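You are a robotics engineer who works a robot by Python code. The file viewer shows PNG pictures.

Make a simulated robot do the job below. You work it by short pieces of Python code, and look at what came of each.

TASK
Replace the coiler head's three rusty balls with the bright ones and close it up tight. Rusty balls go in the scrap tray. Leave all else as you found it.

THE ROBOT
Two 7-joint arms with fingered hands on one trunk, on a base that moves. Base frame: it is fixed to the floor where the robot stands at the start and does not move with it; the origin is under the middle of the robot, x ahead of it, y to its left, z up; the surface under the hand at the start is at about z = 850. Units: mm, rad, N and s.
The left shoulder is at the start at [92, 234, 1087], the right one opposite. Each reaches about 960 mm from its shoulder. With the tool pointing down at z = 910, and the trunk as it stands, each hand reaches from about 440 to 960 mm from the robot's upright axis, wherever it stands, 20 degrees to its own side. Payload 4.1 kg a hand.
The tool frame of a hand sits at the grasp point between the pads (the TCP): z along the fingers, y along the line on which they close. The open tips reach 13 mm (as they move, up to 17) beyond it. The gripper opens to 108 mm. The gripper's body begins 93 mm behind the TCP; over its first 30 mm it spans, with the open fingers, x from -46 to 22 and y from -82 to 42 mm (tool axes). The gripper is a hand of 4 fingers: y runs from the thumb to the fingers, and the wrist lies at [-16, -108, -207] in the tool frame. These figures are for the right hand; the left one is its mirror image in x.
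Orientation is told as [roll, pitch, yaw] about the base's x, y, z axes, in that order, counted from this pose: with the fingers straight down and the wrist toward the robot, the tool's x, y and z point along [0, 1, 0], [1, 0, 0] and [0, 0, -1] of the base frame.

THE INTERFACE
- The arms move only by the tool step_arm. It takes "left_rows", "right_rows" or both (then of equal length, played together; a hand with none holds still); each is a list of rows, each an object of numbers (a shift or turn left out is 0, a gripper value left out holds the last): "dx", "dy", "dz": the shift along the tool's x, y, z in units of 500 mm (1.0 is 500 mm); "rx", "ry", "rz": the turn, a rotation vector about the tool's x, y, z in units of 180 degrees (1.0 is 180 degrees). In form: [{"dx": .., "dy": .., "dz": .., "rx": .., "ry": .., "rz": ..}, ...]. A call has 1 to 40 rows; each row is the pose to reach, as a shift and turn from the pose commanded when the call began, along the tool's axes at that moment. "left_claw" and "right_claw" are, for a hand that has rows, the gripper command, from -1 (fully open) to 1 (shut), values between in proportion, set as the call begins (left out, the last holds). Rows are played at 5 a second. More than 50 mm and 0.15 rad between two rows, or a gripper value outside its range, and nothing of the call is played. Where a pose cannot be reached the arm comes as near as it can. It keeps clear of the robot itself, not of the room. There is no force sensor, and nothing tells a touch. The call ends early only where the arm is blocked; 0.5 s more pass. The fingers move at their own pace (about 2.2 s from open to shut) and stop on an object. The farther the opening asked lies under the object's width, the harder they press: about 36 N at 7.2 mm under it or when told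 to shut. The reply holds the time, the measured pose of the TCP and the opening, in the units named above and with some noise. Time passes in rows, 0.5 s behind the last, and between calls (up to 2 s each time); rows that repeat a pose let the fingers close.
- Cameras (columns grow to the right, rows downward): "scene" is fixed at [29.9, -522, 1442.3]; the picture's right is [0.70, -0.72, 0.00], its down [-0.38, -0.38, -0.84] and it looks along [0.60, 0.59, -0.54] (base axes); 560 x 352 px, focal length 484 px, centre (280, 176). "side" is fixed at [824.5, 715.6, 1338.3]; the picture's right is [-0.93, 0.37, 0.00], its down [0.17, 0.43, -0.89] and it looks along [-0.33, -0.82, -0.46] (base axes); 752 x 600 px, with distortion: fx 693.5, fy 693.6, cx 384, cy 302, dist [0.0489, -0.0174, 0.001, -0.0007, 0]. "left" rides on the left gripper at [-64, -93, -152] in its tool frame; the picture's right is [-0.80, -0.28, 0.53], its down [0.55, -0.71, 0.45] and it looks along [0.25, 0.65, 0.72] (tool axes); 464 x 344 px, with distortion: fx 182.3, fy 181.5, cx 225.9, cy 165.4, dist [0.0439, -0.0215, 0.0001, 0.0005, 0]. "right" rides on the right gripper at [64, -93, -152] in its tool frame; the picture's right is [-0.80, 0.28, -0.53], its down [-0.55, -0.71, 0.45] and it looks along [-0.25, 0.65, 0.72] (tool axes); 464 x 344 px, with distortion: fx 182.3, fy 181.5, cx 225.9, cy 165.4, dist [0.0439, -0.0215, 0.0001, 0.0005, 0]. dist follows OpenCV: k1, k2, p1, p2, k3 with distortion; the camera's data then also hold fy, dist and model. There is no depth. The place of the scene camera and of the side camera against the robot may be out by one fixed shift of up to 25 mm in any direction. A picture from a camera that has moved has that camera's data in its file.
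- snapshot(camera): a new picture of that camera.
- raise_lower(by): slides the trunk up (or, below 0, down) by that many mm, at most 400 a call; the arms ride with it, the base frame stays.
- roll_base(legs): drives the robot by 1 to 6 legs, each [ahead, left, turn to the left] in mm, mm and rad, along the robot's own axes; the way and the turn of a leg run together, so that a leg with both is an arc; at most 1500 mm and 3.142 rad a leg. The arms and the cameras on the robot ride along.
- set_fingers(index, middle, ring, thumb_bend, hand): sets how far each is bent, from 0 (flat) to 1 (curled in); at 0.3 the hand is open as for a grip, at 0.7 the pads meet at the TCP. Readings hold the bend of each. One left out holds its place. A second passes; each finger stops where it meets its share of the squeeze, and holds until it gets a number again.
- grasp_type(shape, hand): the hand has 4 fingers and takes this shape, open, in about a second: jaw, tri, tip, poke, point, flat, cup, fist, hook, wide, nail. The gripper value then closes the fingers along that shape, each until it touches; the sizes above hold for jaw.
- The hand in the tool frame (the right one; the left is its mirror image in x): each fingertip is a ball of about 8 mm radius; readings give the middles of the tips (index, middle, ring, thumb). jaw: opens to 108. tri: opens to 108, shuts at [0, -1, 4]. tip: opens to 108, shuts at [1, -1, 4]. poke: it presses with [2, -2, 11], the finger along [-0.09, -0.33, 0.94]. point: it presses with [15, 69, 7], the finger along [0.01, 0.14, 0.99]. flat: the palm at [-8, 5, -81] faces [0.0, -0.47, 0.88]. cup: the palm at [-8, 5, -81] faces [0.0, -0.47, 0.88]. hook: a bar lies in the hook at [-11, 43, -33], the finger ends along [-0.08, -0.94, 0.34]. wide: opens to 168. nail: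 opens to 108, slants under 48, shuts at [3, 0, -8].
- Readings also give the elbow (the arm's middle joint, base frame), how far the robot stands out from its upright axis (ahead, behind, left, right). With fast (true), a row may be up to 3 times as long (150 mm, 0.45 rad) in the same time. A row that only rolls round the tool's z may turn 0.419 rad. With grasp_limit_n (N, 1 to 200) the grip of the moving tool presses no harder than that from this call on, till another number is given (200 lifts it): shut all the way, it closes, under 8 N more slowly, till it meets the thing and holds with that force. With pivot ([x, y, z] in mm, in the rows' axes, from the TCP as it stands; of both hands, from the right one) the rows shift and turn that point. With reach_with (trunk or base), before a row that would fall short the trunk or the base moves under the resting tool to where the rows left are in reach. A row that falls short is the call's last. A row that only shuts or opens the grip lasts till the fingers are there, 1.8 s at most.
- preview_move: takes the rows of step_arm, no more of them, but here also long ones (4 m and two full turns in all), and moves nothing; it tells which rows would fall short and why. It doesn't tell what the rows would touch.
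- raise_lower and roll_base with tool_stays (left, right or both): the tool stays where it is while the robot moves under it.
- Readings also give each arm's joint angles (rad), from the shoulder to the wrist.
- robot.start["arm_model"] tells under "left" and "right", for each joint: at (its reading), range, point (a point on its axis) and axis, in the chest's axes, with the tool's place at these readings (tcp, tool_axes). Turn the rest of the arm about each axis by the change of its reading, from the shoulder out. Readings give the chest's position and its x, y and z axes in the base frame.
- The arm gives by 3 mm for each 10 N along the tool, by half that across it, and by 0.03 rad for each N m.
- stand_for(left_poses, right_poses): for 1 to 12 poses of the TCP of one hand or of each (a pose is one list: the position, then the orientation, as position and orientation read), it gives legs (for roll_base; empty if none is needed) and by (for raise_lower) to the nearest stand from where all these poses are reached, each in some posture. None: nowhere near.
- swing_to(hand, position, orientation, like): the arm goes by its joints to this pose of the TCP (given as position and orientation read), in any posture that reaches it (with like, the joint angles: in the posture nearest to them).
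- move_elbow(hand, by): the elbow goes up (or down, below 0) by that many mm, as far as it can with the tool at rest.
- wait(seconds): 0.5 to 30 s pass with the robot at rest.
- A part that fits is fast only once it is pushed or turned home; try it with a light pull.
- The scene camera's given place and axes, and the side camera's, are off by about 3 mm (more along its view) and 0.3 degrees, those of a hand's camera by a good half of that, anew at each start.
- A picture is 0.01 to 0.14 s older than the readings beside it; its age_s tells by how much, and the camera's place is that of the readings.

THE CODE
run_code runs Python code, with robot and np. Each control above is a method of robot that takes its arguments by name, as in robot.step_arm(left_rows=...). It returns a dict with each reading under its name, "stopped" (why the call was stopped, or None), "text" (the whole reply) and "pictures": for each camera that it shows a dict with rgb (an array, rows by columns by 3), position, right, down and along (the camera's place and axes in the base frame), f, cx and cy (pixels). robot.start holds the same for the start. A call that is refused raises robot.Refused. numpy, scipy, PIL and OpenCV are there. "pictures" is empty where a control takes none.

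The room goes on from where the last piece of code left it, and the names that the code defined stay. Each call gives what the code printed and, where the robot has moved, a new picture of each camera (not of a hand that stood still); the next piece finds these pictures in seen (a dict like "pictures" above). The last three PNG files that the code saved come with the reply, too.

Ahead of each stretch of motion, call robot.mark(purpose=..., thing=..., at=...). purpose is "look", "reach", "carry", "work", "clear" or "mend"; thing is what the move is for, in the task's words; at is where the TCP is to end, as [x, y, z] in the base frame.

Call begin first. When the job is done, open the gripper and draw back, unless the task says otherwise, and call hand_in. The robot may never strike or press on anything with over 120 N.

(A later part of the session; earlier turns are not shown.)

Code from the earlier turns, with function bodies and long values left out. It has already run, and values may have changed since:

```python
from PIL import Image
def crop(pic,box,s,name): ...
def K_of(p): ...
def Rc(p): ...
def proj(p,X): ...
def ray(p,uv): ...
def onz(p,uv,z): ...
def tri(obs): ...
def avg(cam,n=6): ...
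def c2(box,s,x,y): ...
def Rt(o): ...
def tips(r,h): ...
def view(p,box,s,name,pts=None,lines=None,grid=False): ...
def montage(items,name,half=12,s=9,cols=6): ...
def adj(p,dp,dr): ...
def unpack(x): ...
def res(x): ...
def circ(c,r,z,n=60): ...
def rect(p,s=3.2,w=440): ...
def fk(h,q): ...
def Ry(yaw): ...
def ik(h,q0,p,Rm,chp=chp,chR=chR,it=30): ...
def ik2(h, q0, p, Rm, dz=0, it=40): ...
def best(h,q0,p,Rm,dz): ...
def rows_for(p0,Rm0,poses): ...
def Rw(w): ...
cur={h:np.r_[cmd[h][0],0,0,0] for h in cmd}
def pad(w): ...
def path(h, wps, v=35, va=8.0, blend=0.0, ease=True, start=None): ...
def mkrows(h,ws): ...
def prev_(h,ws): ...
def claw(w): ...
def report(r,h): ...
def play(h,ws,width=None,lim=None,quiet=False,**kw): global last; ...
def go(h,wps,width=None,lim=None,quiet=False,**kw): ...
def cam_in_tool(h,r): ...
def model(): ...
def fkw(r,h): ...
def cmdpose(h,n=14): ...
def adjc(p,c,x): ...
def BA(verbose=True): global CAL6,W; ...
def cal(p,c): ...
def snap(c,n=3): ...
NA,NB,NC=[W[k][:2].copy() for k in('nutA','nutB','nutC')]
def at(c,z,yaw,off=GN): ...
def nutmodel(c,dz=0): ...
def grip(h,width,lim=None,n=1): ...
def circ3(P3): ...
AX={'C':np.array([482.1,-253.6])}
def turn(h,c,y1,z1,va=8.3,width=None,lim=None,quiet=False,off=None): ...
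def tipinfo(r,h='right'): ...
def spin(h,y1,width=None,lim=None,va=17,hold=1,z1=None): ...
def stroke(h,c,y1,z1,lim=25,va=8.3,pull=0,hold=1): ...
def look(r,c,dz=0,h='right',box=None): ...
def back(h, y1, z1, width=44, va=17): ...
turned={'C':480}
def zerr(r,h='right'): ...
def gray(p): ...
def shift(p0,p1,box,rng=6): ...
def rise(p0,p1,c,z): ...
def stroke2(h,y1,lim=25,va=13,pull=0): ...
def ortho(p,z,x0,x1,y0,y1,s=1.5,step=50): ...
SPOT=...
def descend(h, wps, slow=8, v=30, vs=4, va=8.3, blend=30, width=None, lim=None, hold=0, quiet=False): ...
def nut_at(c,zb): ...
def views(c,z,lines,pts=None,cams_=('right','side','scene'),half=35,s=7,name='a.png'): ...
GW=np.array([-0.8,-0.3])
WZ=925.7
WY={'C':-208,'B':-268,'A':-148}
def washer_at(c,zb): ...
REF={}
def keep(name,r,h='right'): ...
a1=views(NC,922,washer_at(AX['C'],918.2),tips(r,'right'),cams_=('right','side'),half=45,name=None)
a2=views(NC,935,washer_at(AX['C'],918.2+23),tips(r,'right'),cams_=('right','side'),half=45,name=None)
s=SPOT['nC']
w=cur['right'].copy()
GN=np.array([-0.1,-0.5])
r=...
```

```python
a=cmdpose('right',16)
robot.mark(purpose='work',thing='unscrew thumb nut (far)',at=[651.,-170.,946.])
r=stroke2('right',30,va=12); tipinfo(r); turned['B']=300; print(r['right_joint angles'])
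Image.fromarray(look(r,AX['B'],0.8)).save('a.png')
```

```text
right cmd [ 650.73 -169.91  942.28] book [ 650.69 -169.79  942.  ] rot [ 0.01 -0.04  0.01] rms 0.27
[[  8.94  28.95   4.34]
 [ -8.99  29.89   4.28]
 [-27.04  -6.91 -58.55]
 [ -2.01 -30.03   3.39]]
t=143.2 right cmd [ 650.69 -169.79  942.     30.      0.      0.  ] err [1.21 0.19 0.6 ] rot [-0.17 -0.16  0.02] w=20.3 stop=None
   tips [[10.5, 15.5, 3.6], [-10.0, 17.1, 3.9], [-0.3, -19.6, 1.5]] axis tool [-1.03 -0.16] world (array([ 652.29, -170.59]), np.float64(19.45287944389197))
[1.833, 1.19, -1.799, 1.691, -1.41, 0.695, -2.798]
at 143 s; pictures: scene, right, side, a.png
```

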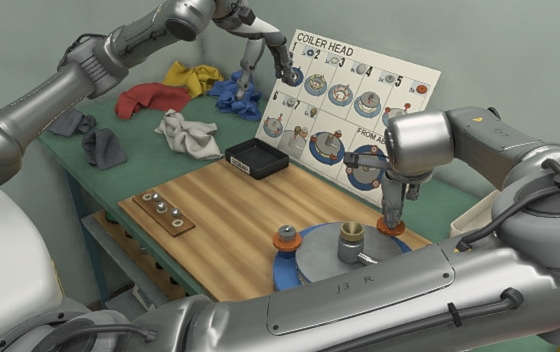

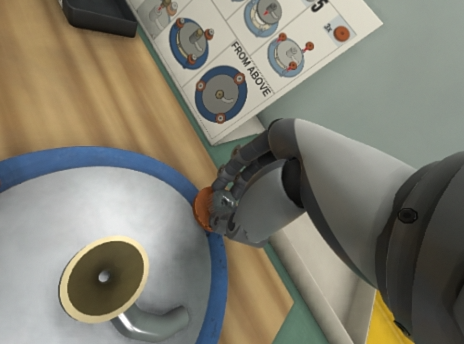

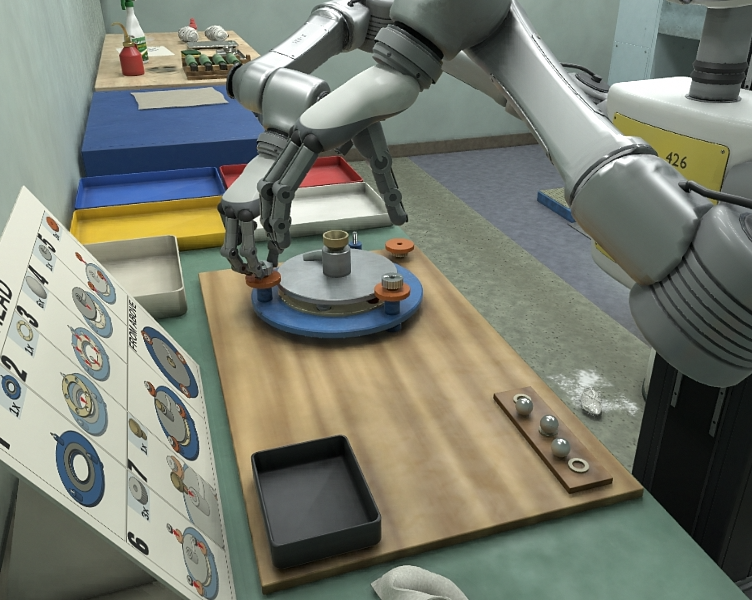

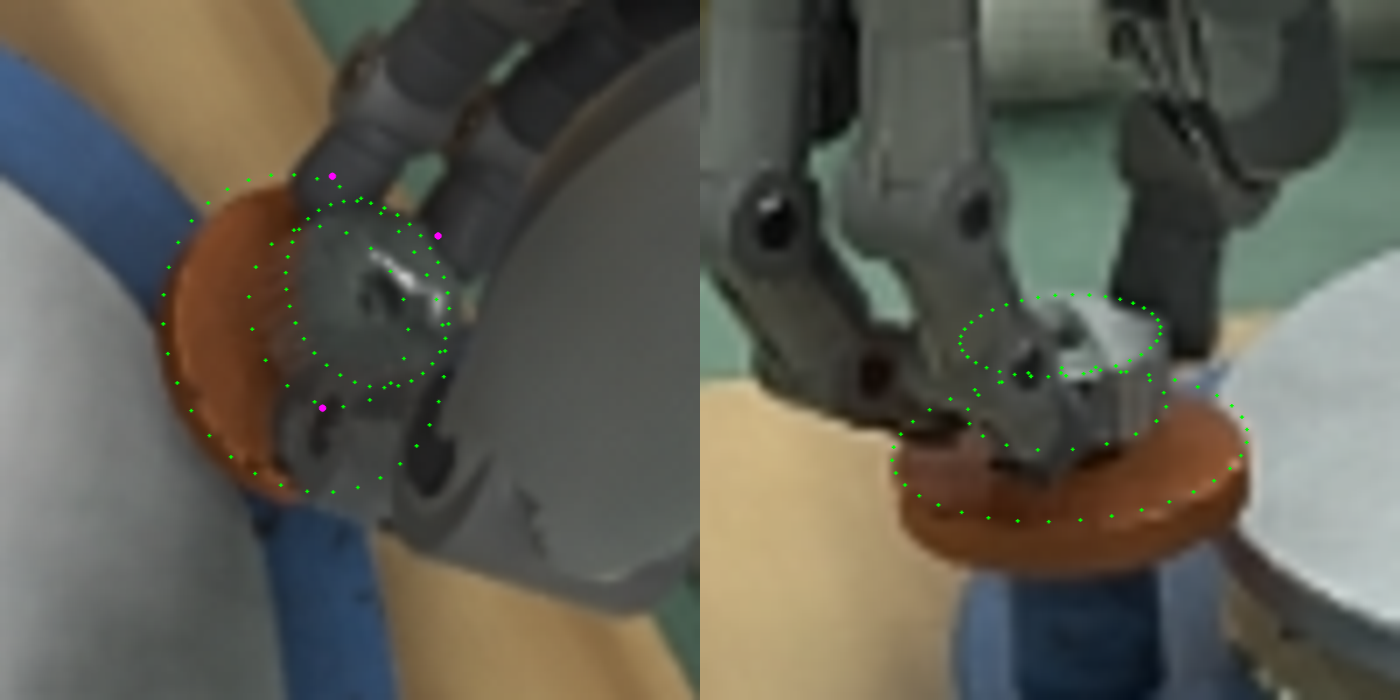

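```python
def back(h,y1,z1,width=44,va=19):
    w0=cur[h].copy(); w1=w0.copy(); w1[2]=z1; w2=w1.copy(); w2[3]=y1
    ws=[w0,w1]+path(h,[w2],va=va,start=w1)
    t=prev_(h,ws)
    if 'every row' not in t: print(t); raise RuntimeError('reach')
    return play(h,ws,width,quiet=True)
for i in range(4):
    r=back('right',-292,942.2+turned['B']/360)
    turned['B']+=322
    r=stroke2('right',30,pull=4 if i==3 else 0); tipinfo(r)
print(turned,zerr(r))
Image.fromarray(look(r,AX['B'],4.4)).save('a.png')
```

```text
t=155.8 right cmd [ 650.69 -169.79  943.03   30.      0.      0.  ] err [-2.39  1.79  0.57] rot [ 0.01  0.21 -0.21] w=20.8 stop=None
   tips [[10.4, 15.4, 3.7], [-9.2, 19.4, 4.4], [-1.1, -19.4, 1.6]] axis tool [-2.85  0.48] world (array([ 650.12, -170.23]), np.float64(19.952432085767136))
t=168.7 right cmd [ 650.69 -169.79  943.93   30.      0.      0.  ] err [ 1.11 -0.61 -0.03] rot [-0.21  0.01  0.08] w=18.0 stop=None
   tips [[9.8, 15.7, 4.7], [-9.0, 18.0, 3.9], [-0.7, -19.3, 2.8]] axis tool [-1.65  0.06] world (array([ 652.68, -171.82]), np.float64(19.38318253593177))
t=181.1 right cmd [ 650.69 -169.79  944.82   30.      0.      0.  ] err [ 0.51 -0.41 -0.12] rot [-0.16  0.17  0.08] w=19.7 stop=None
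   tips [[10.3, 16.2, 5.0], [-9.9, 16.6, 4.2], [-0.8, -19.8, 1.6]] axis tool [-0.13 -0.3 ] world (array([ 651.  , -170.47]), np.float64(19.510499832730147))
t=194.3 right cmd [ 650.69 -169.79  949.72   30.      0.      0.  ] err [0.21 0.39 0.08] rot [-0.1  -0.06 -0.03] w=19.6 stop=None
   tips [[9.5, 16.7, 4.1], [-10.2, 17.1, 3.7], [-0.4, -20.1, 2.7]] axis tool [-0.7  -0.29] world (array([ 651.  , -170.16]), np.float64(19.814254688513454))
{'C': 2280, 'B': 1588} (np.float64(0.08333333333325754), np.float64(-0.6166666666665606))
at 194 s; pictures: scene, right, side, a.png
```

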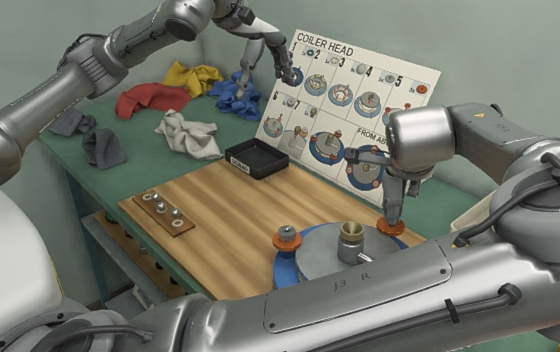

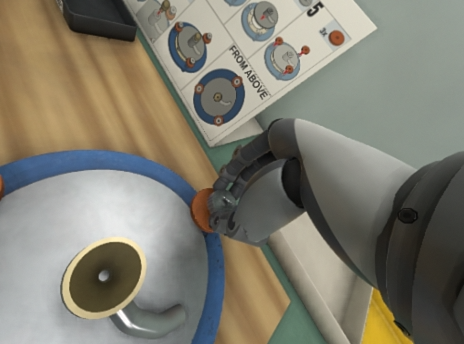

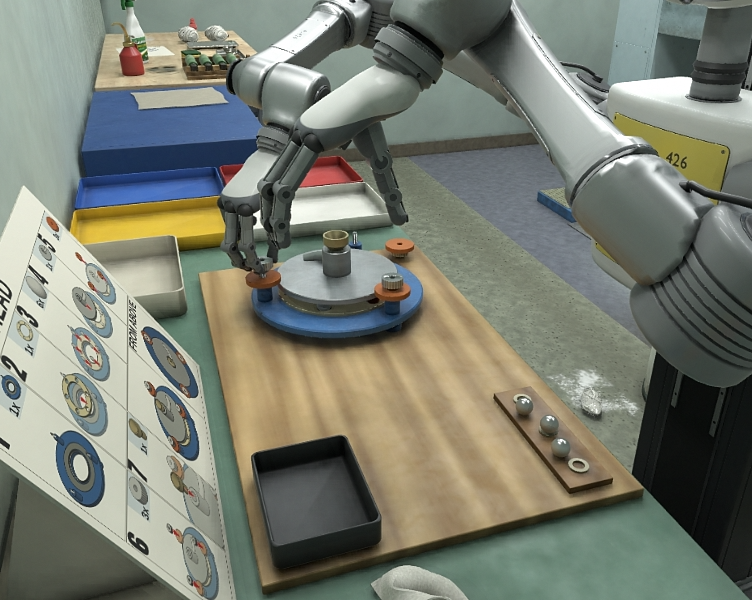

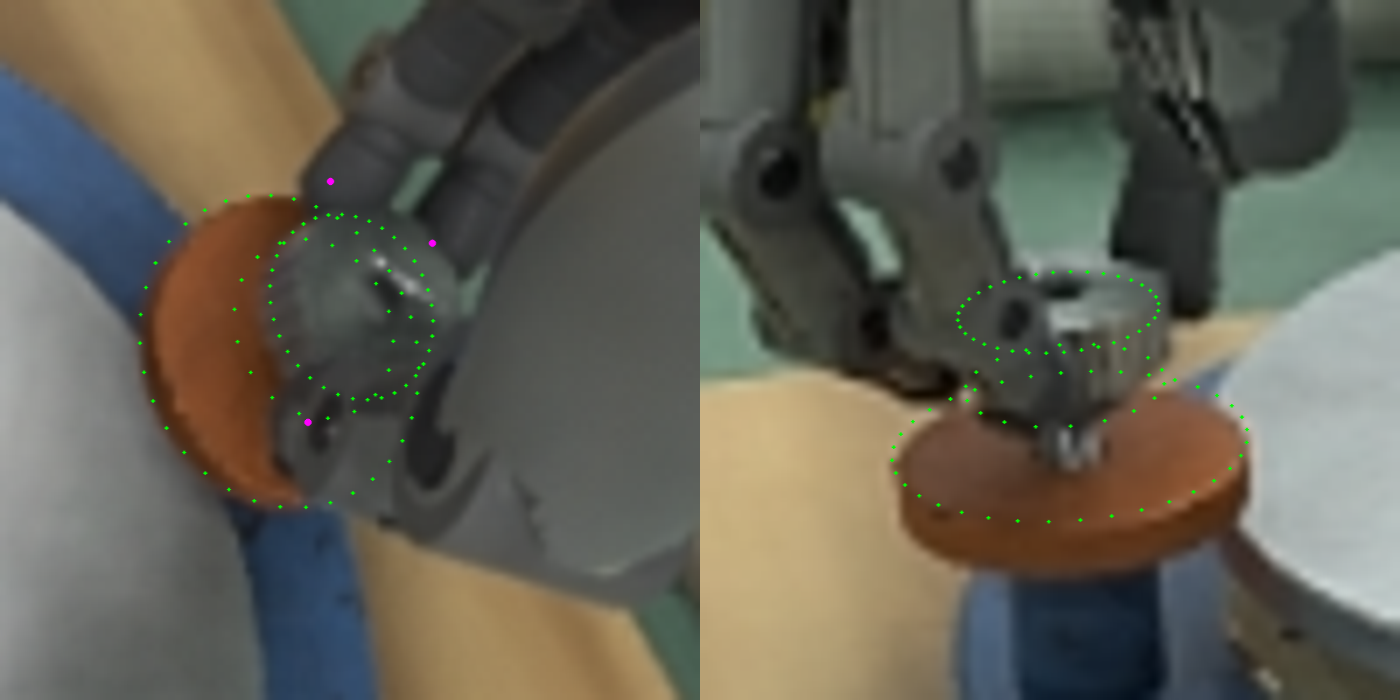

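```python
AX['B']=np.array([651.1,-170.3]); WY['B']=-279; WY['A']=-159
robot.mark(purpose='carry',thing='thumb nut (far)',at=[682.,-305.,878.])
s=SPOT['nB']; w=cur['right'].copy(); w[2]+=10
ws=path('right',[w],v=5,ease=False)
pre=at(s,884,-110,GN)
ws+=path('right',[np.r_[w[:2],975,24],at(s,950,-90,GN),pre],v=30,va=8.3,blend=25,start=w)+path('right',[at(s,878.2,-110,GN)],v=3,ease=False,start=pre)
print(len(ws),prev_('right',ws))
r=play('right',ws); tipinfo(r)
views(s,872,nut_at(s,862.5),tips(r,'right'));
```

```text
23 every row is in reach
t=199.6 right cmd [ 681.92 -305.5   878.2  -110.      0.      0.  ] err [0.68 0.1  0.3 ] rot [-0.14  0.29  0.05] w=19.6 stop=None
   tips [[9.1, 16.2, 4.2], [-10.2, 17.1, 3.7], [-0.4, -20.1, 2.7]] axis tool [-1.35 -0.46] world (array([ 681.47, -304.52]), np.float64(19.665943769610262))
at 200 s; pictures: scene, right, side, a.png
```

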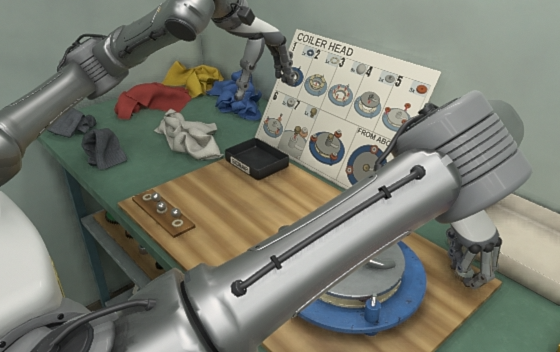

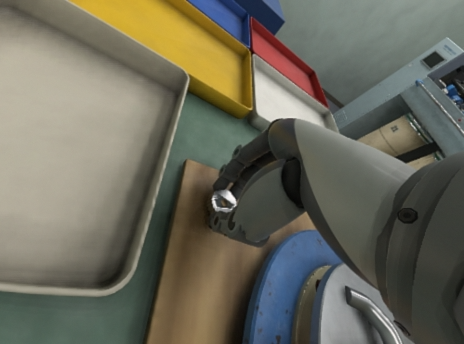

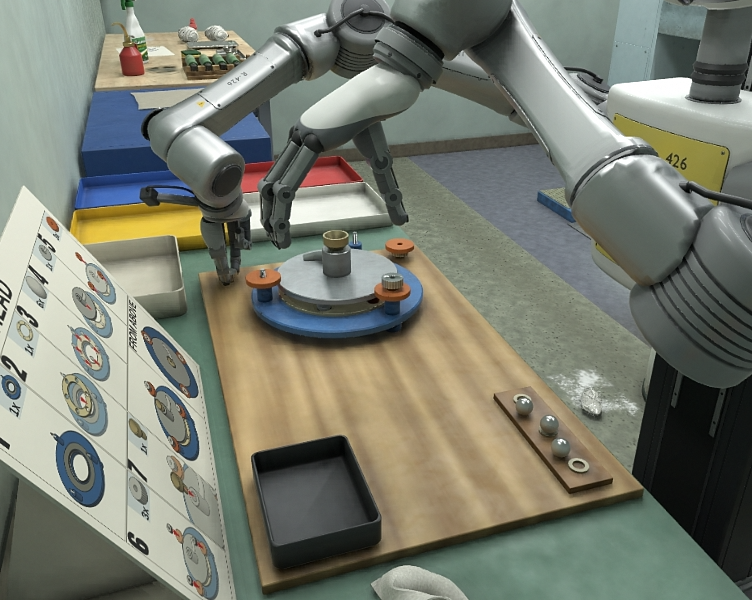

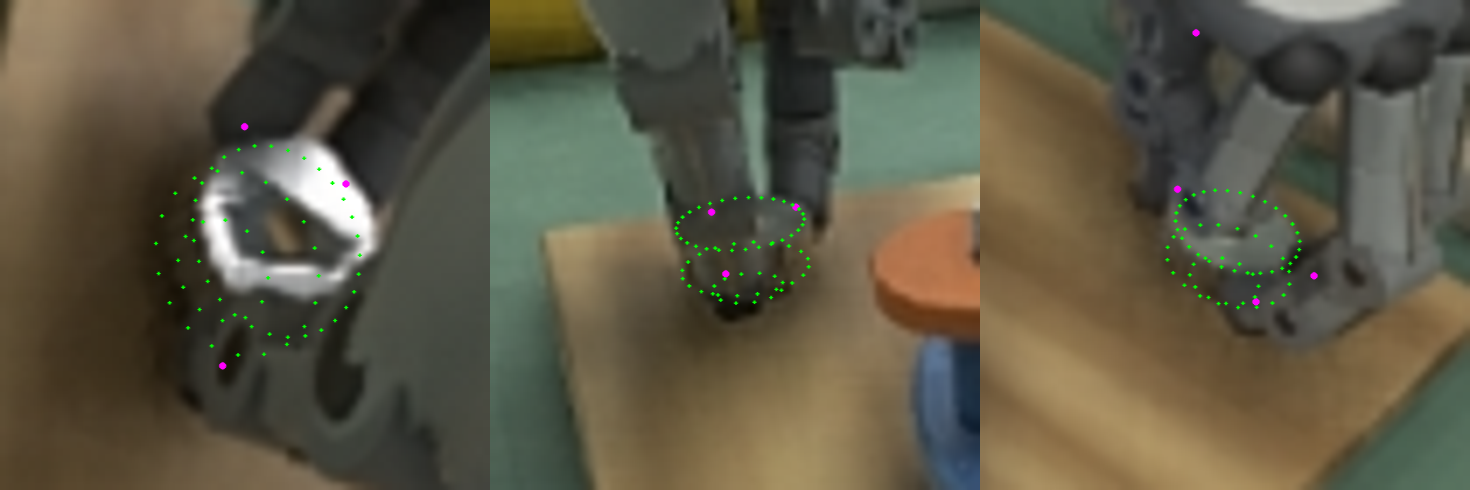

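```python
def release(h,z,width,v=18,thing=''):
    w=cur[h].copy(); w[2]=z
    robot.mark(purpose='clear',thing=thing,at=[float(x) for x in w[:3]])
    return play(h,[cur[h].copy()]+path(h,[w],v=v,ease=False),width=width,quiet=True)
r=release('right',912,66,thing='thumb nut (far)')
robot.mark(purpose='reach',thing='washer (far)',at=[651.,-170.,926.])
r=descend('right',[np.r_[cur['right'][:2],962,-140],at(AX['B'],966,WY['B']+8,GW),at(AX['B'],WZ,WY['B'],GW)],blend=25,slow=10,vs=6)
keep('wB_open',r)
views(AX['B'],922,washer_at(AX['B'],918.2),tips(r,'right'),half=40,s=6);
views(SPOT['nB'],872,nut_at(SPOT['nB'],862.5),half=22,s=11,name='b.png');
```

```text
t=207.3 right cmd [ 650.36 -169.88  925.7  -279.      0.      0.  ] err [ 0.44  0.38 -1.4 ] rot [0.08 0.16 0.13] w=64.2 stop=None
at 207 s; pictures: scene, right, side, a.png, b.png
```

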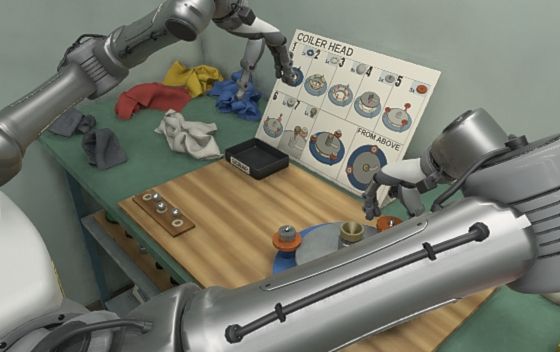

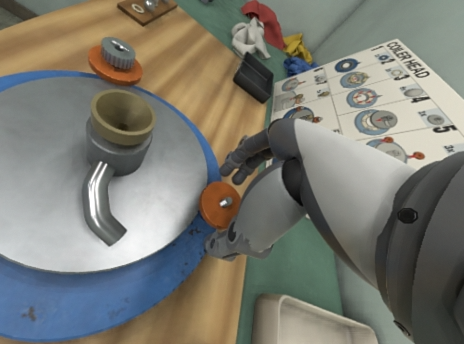

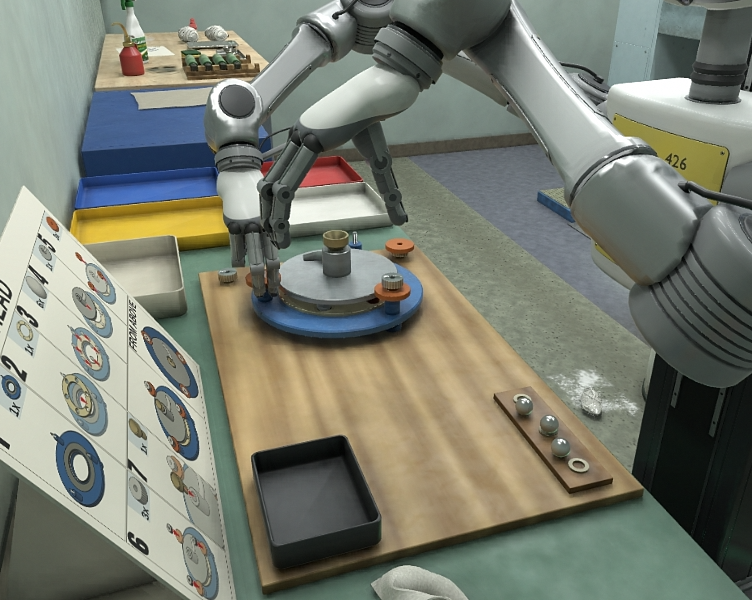

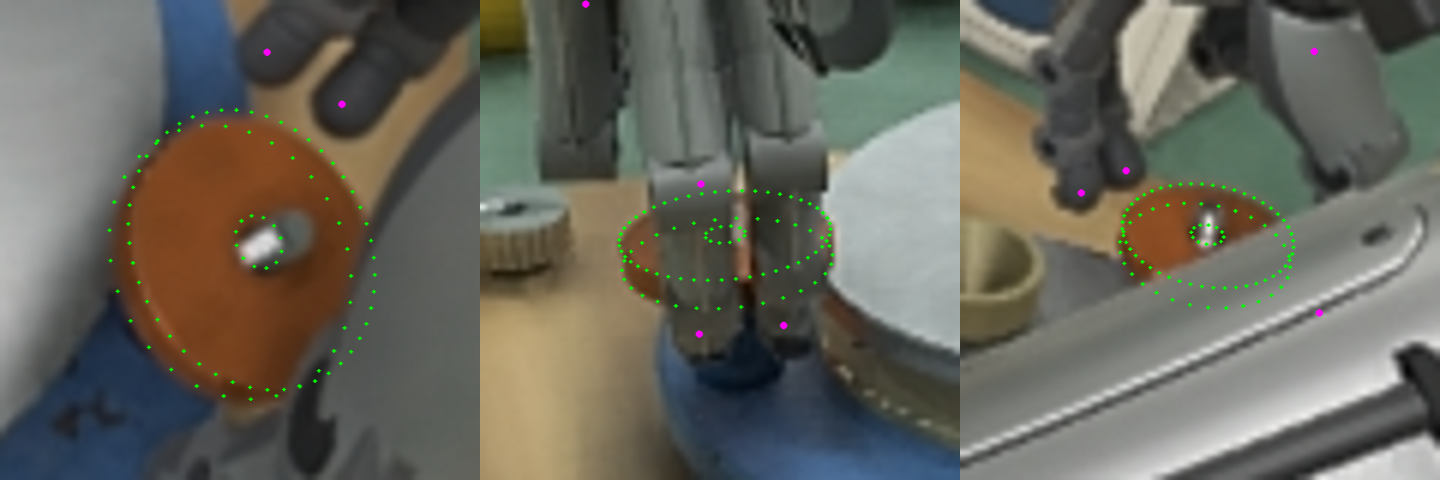

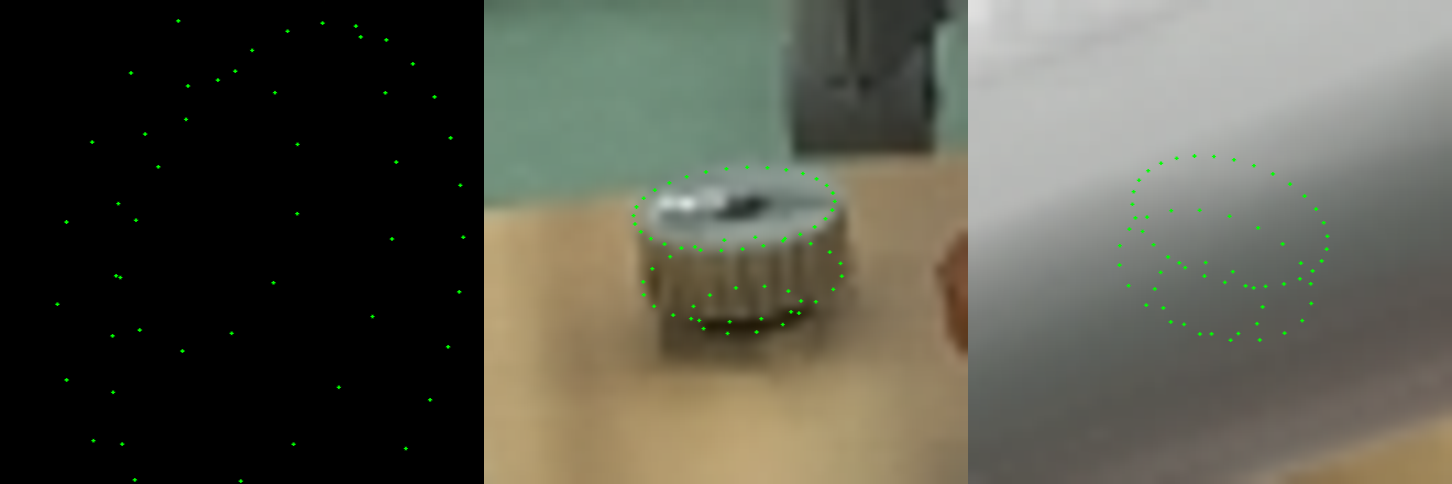

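```python
SPOT['nB']=np.array([681.3,-304.8]); s=SPOT['nB']
r=grip('right',0,lim=10); tipinfo(r); keep('wB_grip',r)
robot.mark(purpose='carry',thing='washer (far)',at=[681.,-305.,886.])
w=cur['right'].copy(); w[2]+=23
r=go('right',[w],v=7); tipinfo(r); keep('wB_up',r)
a2=views(AX['B'],935,washer_at(AX['B'],918.2+23),tips(r,'right'),half=40,s=6,name=None)
if r['right_gripper_width']>35:
    r=descend('right',[np.r_[cur['right'][:2],965,-279],at(s,955,-279,GW),at(s,885.8,-279,GW)],blend=22,slow=6,vs=3)
    tipinfo(r); keep('wB_down',r)
a3=views(s,880,washer_at(s,879),tips(r,'right'),half=40,s=6,name=None)
Image.fromarray(np.vstack([a2,a3])).save('a.png')
```

```text
t=209.0 right cmd [ 650.36 -169.88  925.7  -279.      0.      0.  ] err [ 0.34  0.38 -0.9 ] rot [0.07 0.05 0.13] w=41.9 stop=None
   tips [[8.9, 27.8, 4.7], [-10.2, 27.9, 3.7], [-2.5, -29.8, 2.7]] axis tool [-0.8  -0.21] world (array([ 651.45, -169.83]), np.float64(29.64089812784432))
t=210.5 right cmd [ 650.36 -169.88  948.7  -279.      0.      0.  ] err [-0.06 -0.52  0.5 ] rot [0.07 0.05 0.13] w=42.2 stop=None
   tips [[8.9, 27.8, 4.7], [-10.2, 27.9, 3.7], [-2.9, -30.8, 2.2]] axis tool [-0.8  -0.73] world (array([ 650.97, -171.25]), np.float64(30.139545652944566))
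t=213.2 right cmd [ 680.56 -304.38  885.8  -279.      0.      0.  ] err [0.04 1.58 1.8 ] rot [0.12 0.04 0.13] w=42.2 stop=None
   tips [[9.8, 28.3, 4.4], [-10.2, 27.9, 3.7], [-2.9, -30.8, 2.2]] axis tool [ 0.37 -0.59] world (array([ 680.13, -303.32]), np.float64(30.389922907969062))
at 213 s; pictures: scene, right, side, a.png
```

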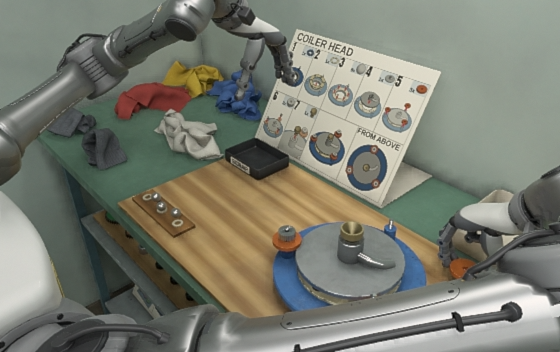

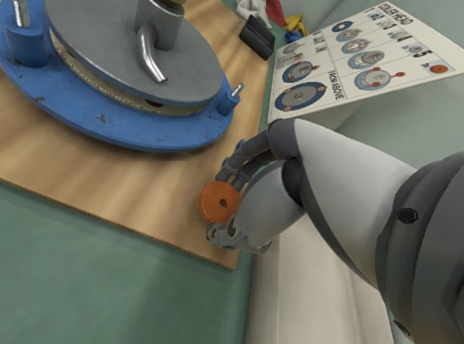

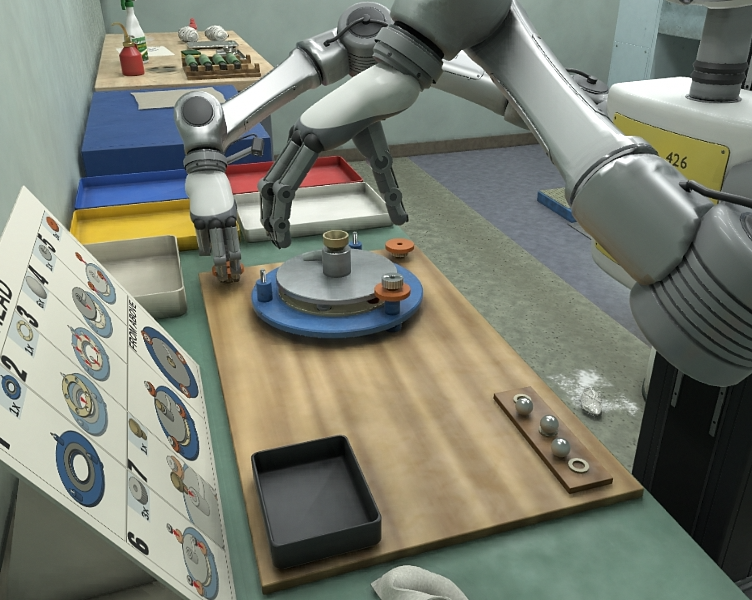

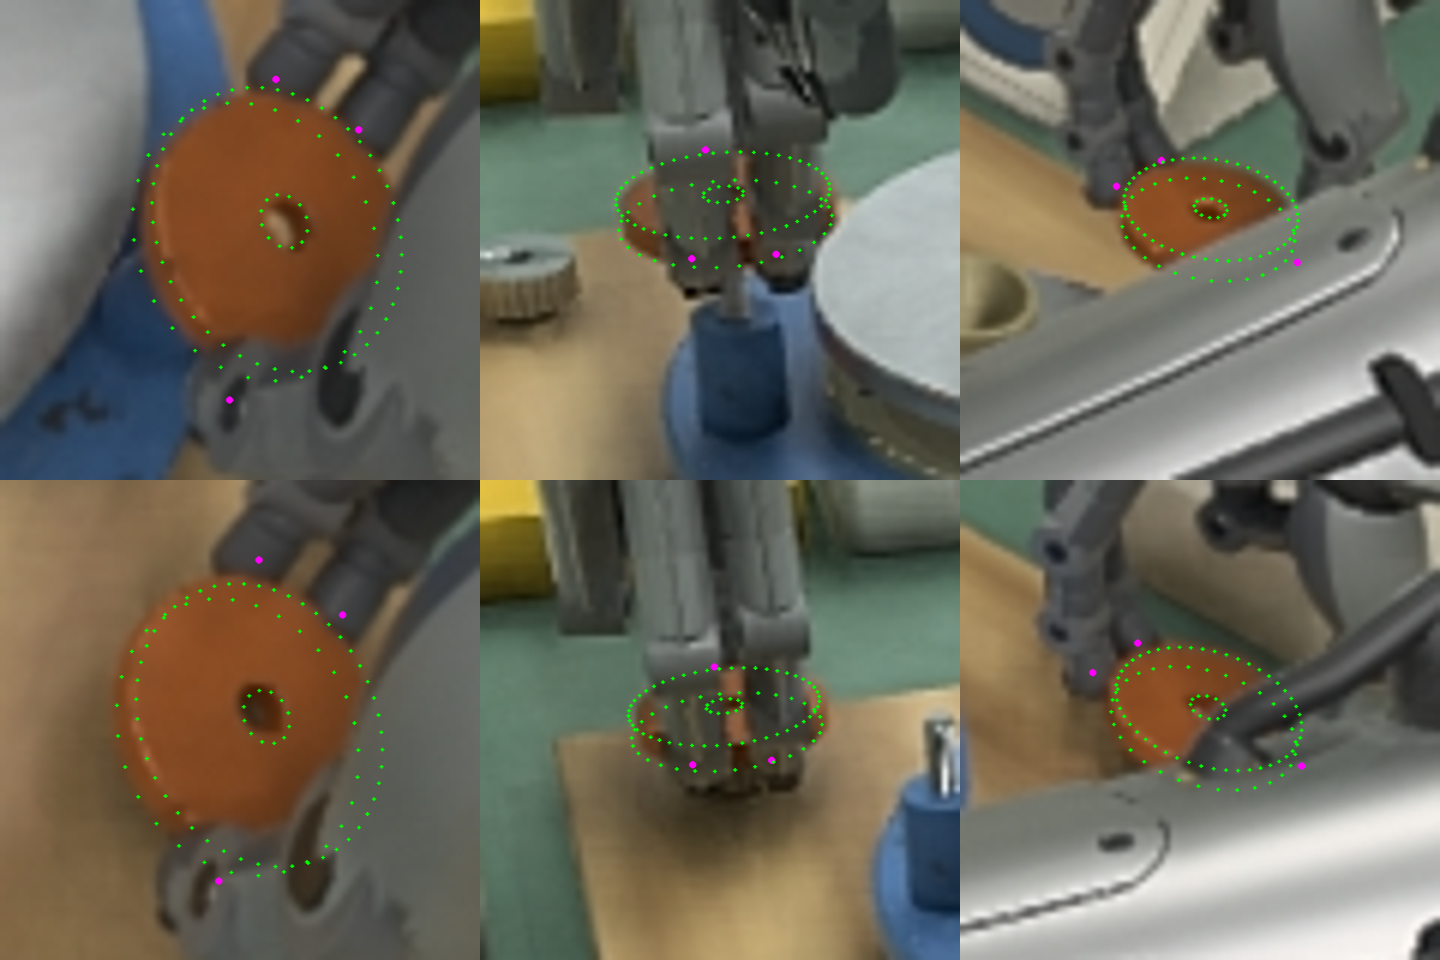

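```python
r=release('right',914,64,v=16,thing='washer (far)')
robot.mark(purpose='reach',thing='thumb nut (front left)',at=[494.,-65.,942.])
AX['A']=NA+[0.4,-0.1]
r=descend('right',[np.r_[cur['right'][:2],1012,-279],at(AX['A'],1012,-284,GN),at(AX['A'],942.2,-284,GN)],blend=35,slow=10,vs=6,width=44,v=35)
print(r['right_joint angles'])
views(AX['A'],936,nutmodel(AX['A']),tips(r,'right'),half=35);
views(SPOT['nB'],880,washer_at(SPOT['nB'],879),cams_=('side','scene'),half=30,s=10,name='b.png');
print(prev_('right',path('right',[np.r_[cur['right'][:3],40]],va=13)))
```

```text
t=219.0 right cmd [ 494.76  -64.96  942.2  -284.      0.      0.  ] err [ 0.54 -0.14 -0.5 ] rot [-0.21  0.11  0.09] w=44.0 stop=None
[2.15, 1.093, -2.246, 2.053, -0.552, 0.374, 2.313]
every row is in reach
at 219 s; pictures: scene, right, side, a.png, b.png
```

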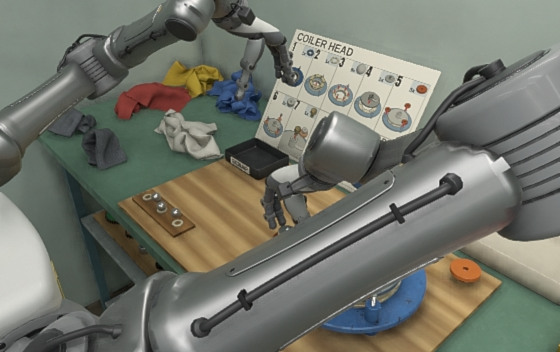

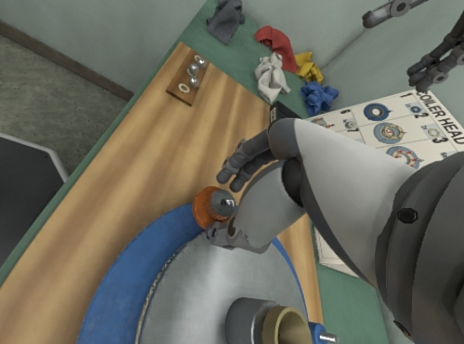

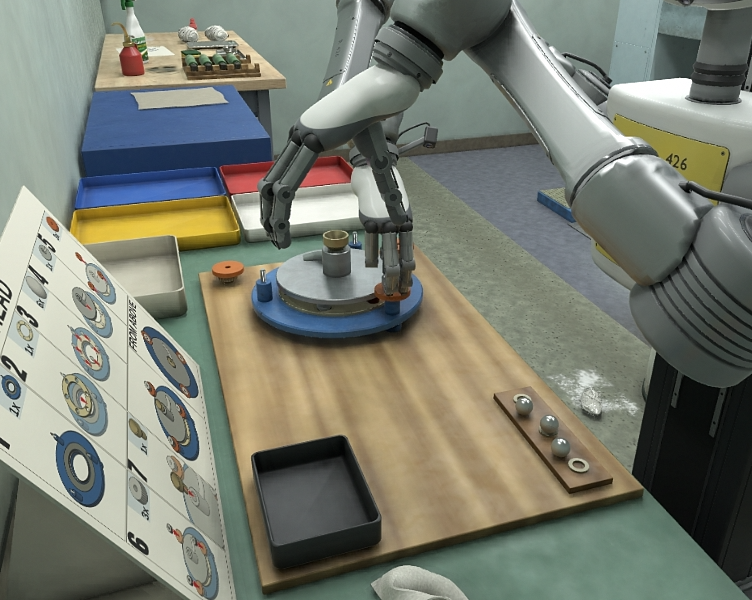

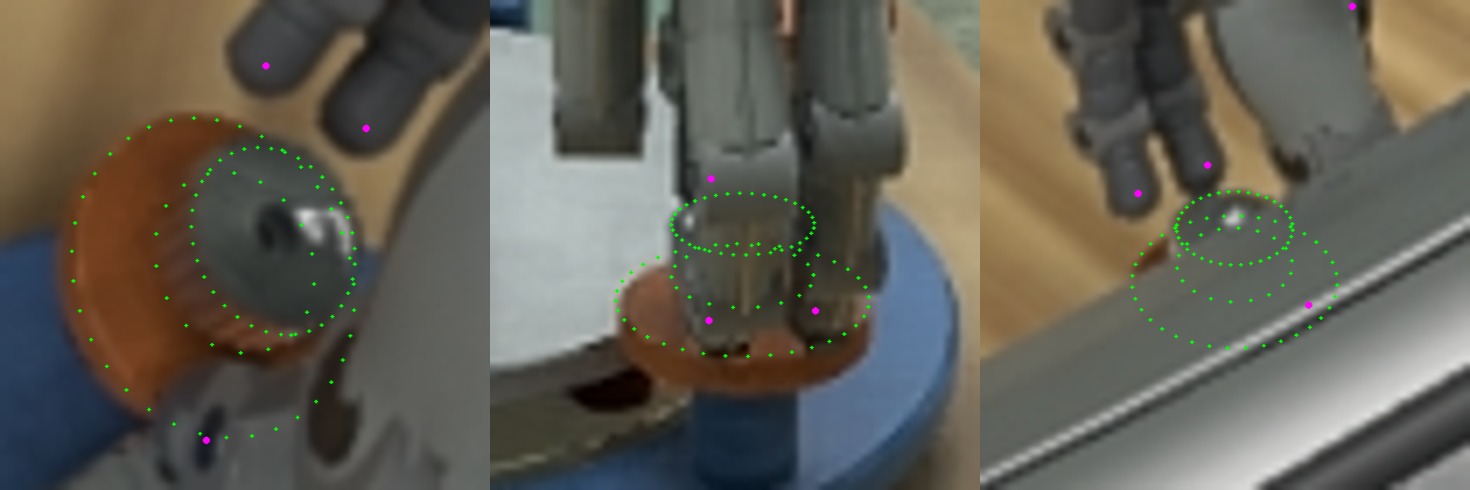

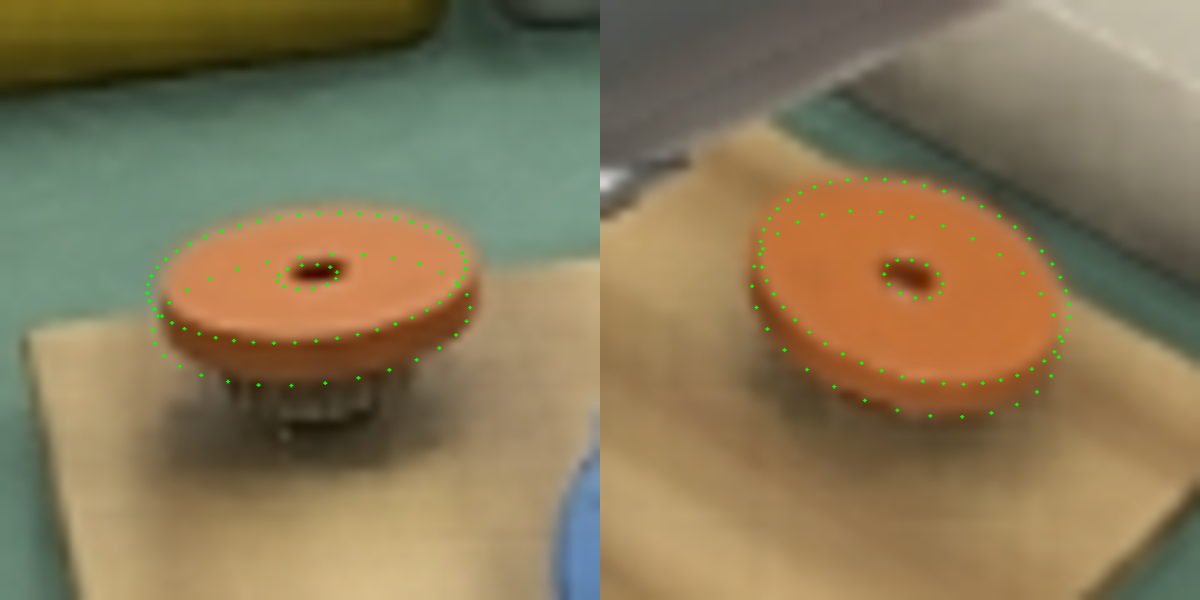

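```python
robot.mark(purpose='work',thing='unscrew thumb nut (front left)',at=[494.,-65.,946.])
r=stroke2('right',34,va=12); tipinfo(r); turned['A']=318; print(r['right_joint angles'],r['left_position'])
for i in range(4):
    r=back('right',-284,942.4+turned['A']/360)
    turned['A']+=318
    r=stroke2('right',34,pull=4 if i==3 else 0); tipinfo(r)
print(turned,zerr(r))
Image.fromarray(look(r,AX['A'],4.4)).save('a.png')
```

```text
t=226.5 right cmd [494.76 -64.96 942.2   34.     0.     0.  ] err [0.24 0.06 0.8 ] rot [-0.06 -0.11 -0.02] w=19.4 stop=None
   tips [[9.1, 15.5, 3.6], [-8.9, 16.5, 3.6], [-0.9, -19.3, 3.2]] axis tool [-0.82 -0.49] world (array([495.06, -65.85]), np.float64(18.812993776573226))
[1.939, 1.108, -1.667, 2.157, -1.763, 0.857, -2.124] [630.9, 119.4, 1108.0]
t=239.1 right cmd [494.76 -64.96 943.28  34.     0.     0.  ] err [1.04 1.06 1.22] rot [-0.35  0.11 -0.19] w=17.0 stop=None
   tips [[10.2, 15.1, 4.7], [-9.5, 17.3, 3.8], [-0.9, -20.1, 2.9]] axis tool [-1.52 -0.55] world (array([496.18, -65.5 ]), np.float64(19.55241593393592))
t=251.7 right cmd [494.76 -64.96 944.17  34.     0.     0.  ] err [-0.66  0.46  1.63] rot [ 0.15 -0.32  0.55] w=19.0 stop=None
   tips [[10.2, 16.0, 4.9], [-10.4, 17.3, 4.2], [-0.3, -20.3, 2.0]] axis tool [-1.17 -0.38] world (array([494.47, -65.67]), np.float64(19.947274032668307))
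t=264.4 right cmd [494.76 -64.96 945.05  34.     0.     0.  ] err [0.54 0.76 0.95] rot [-0.17 -0.26  0.21] w=19.1 stop=None
   tips [[10.1, 16.9, 3.9], [-8.8, 17.7, 4.4], [-1.4, -19.9, 3.7]] axis tool [-0.09 -0.11] world (array([495.27, -64.35]), np.float64(19.830706011365727))
t=277.3 right cmd [494.76 -64.96 949.93  34.     0.     0.  ] err [ 0.04 -0.44 -0.03] rot [-0.16  0.24  0.21] w=19.9 stop=None
   tips [[10.5, 16.5, 4.4], [-10.0, 16.5, 4.3], [-0.8, -18.9, 3.0]] axis tool [0.25 0.27] world (array([494.87, -65.05]), np.float64(19.19379554513757))
{'C': 2280, 'B': 1588, 'A': 1590} (np.float64(-0.03333333333330302), np.float64(-0.03333333333318933))
at 277 s; pictures: scene, right, side, a.png
```

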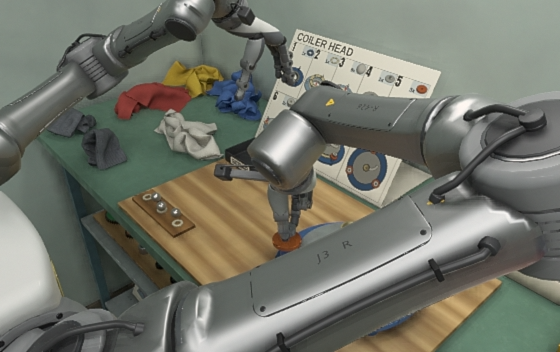

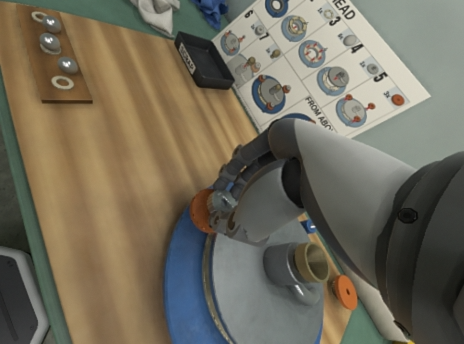

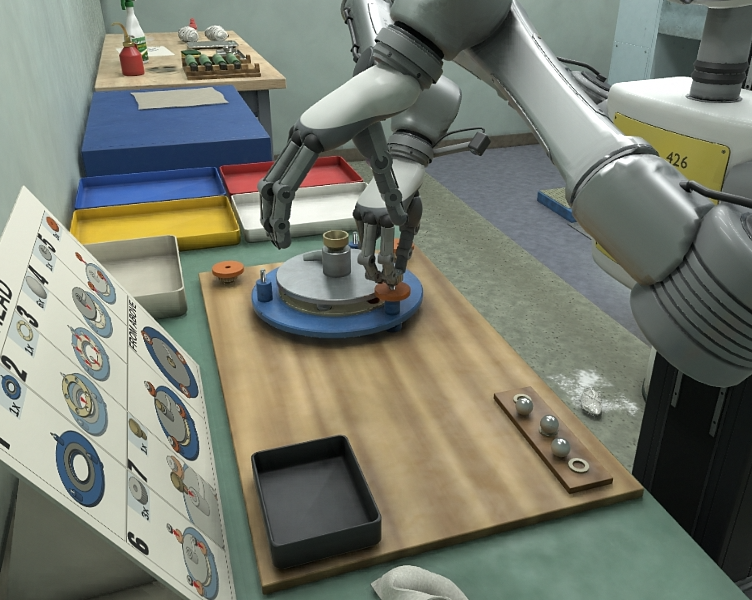

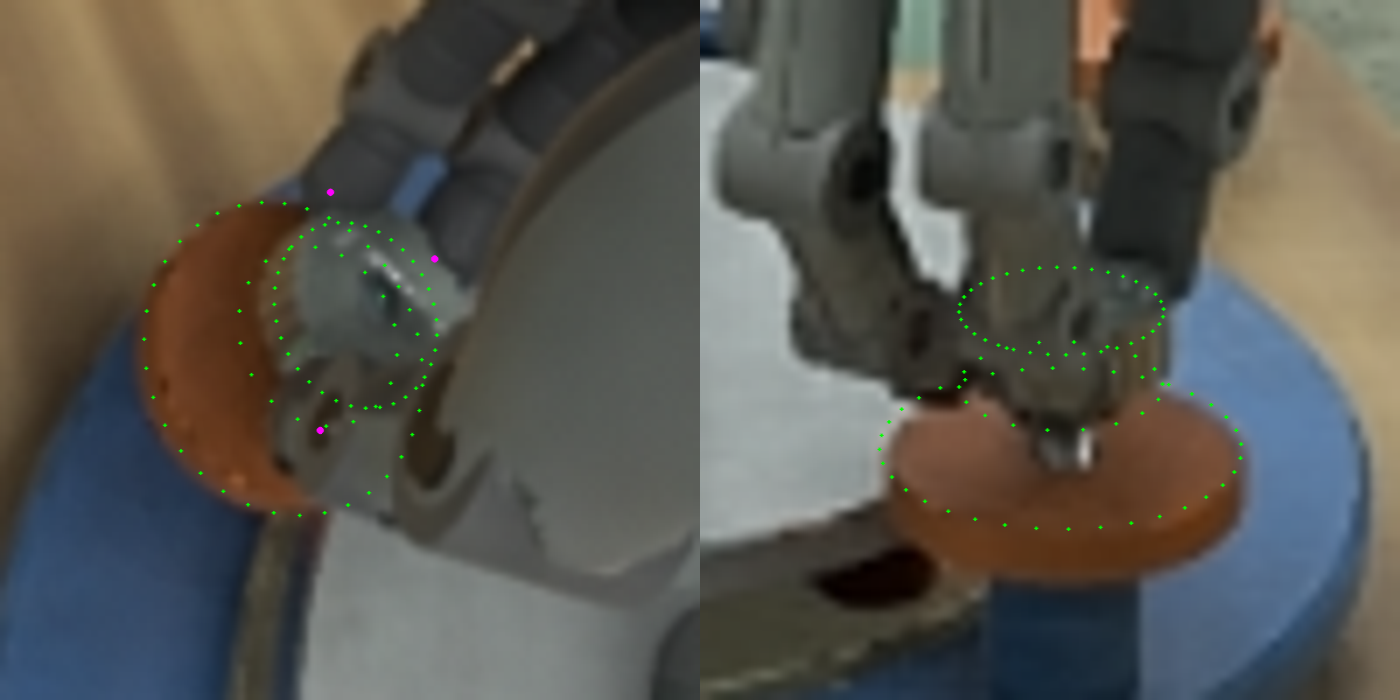

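```python
AX['A']=np.array([494.8,-65.2]); WY['A']=33
SPOT['nA']=np.array([455.,38.]); s=SPOT['nA']
robot.mark(purpose='carry',thing='thumb nut (front left)',at=[455.,38.,878.])
w=cur['right'].copy(); w[2]+=10
ws=path('right',[w],v=5,ease=False)
pre=at(s,884,20,GN)
ws+=path('right',[np.r_[w[:2],975,33],at(s,960,20,GN),pre],v=30,va=8.3,blend=25,start=w)+path('right',[at(s,878.4,20,GN)],v=3,ease=False,start=pre)
t=prev_('right',ws); print(len(ws),t)
assert 'every row' in t
r=play('right',ws); tipinfo(r)
a1=views(s,872,nut_at(s,862.5),tips(r,'right'),name=None)
assert r['right_gripper_width']>12
r=release('right',912,66,thing='thumb nut (front left)')
robot.mark(purpose='reach',thing='washer (front left)',at=[495.,-65.,926.])
r=descend('right',[np.r_[cur['right'][:2],964,22],at(AX['A'],966,WY['A'],GW),at(AX['A'],WZ,WY['A'],GW)],blend=25,slow=10,vs=6)
keep('wA_open',r)
a2=views(AX['A'],922,washer_at(AX['A'],918.2),tips(r,'right'),name=None)
a3=views(s,872,nut_at(s,862.5),name=None)
Image.fromarray(np.vstack([a1,a2,a3])).save('a.png')
```

```text
12 every row is in reach
t=280.9 right cmd [455.44  38.26 878.4   20.     0.     0.  ] err [ 0.16  1.64 -0.2 ] rot [0.23 0.21 0.17] w=19.6 stop=None
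   tips [[10.5, 16.5, 4.4], [-7.9, 17.3, 3.6], [-1.1, -19.7, 2.6]] axis tool [ 0.55 -0.27] world (array([455.14,  40.34]), np.float64(19.498369632394404))
t=286.3 right cmd [494.62 -64.37 925.7   33.     0.     0.  ] err [ 0.68 -1.43 -0.4 ] rot [-0.03  0.05  0.  ] w=63.9 stop=None
at 286 s; pictures: scene, right, side, a.png
```

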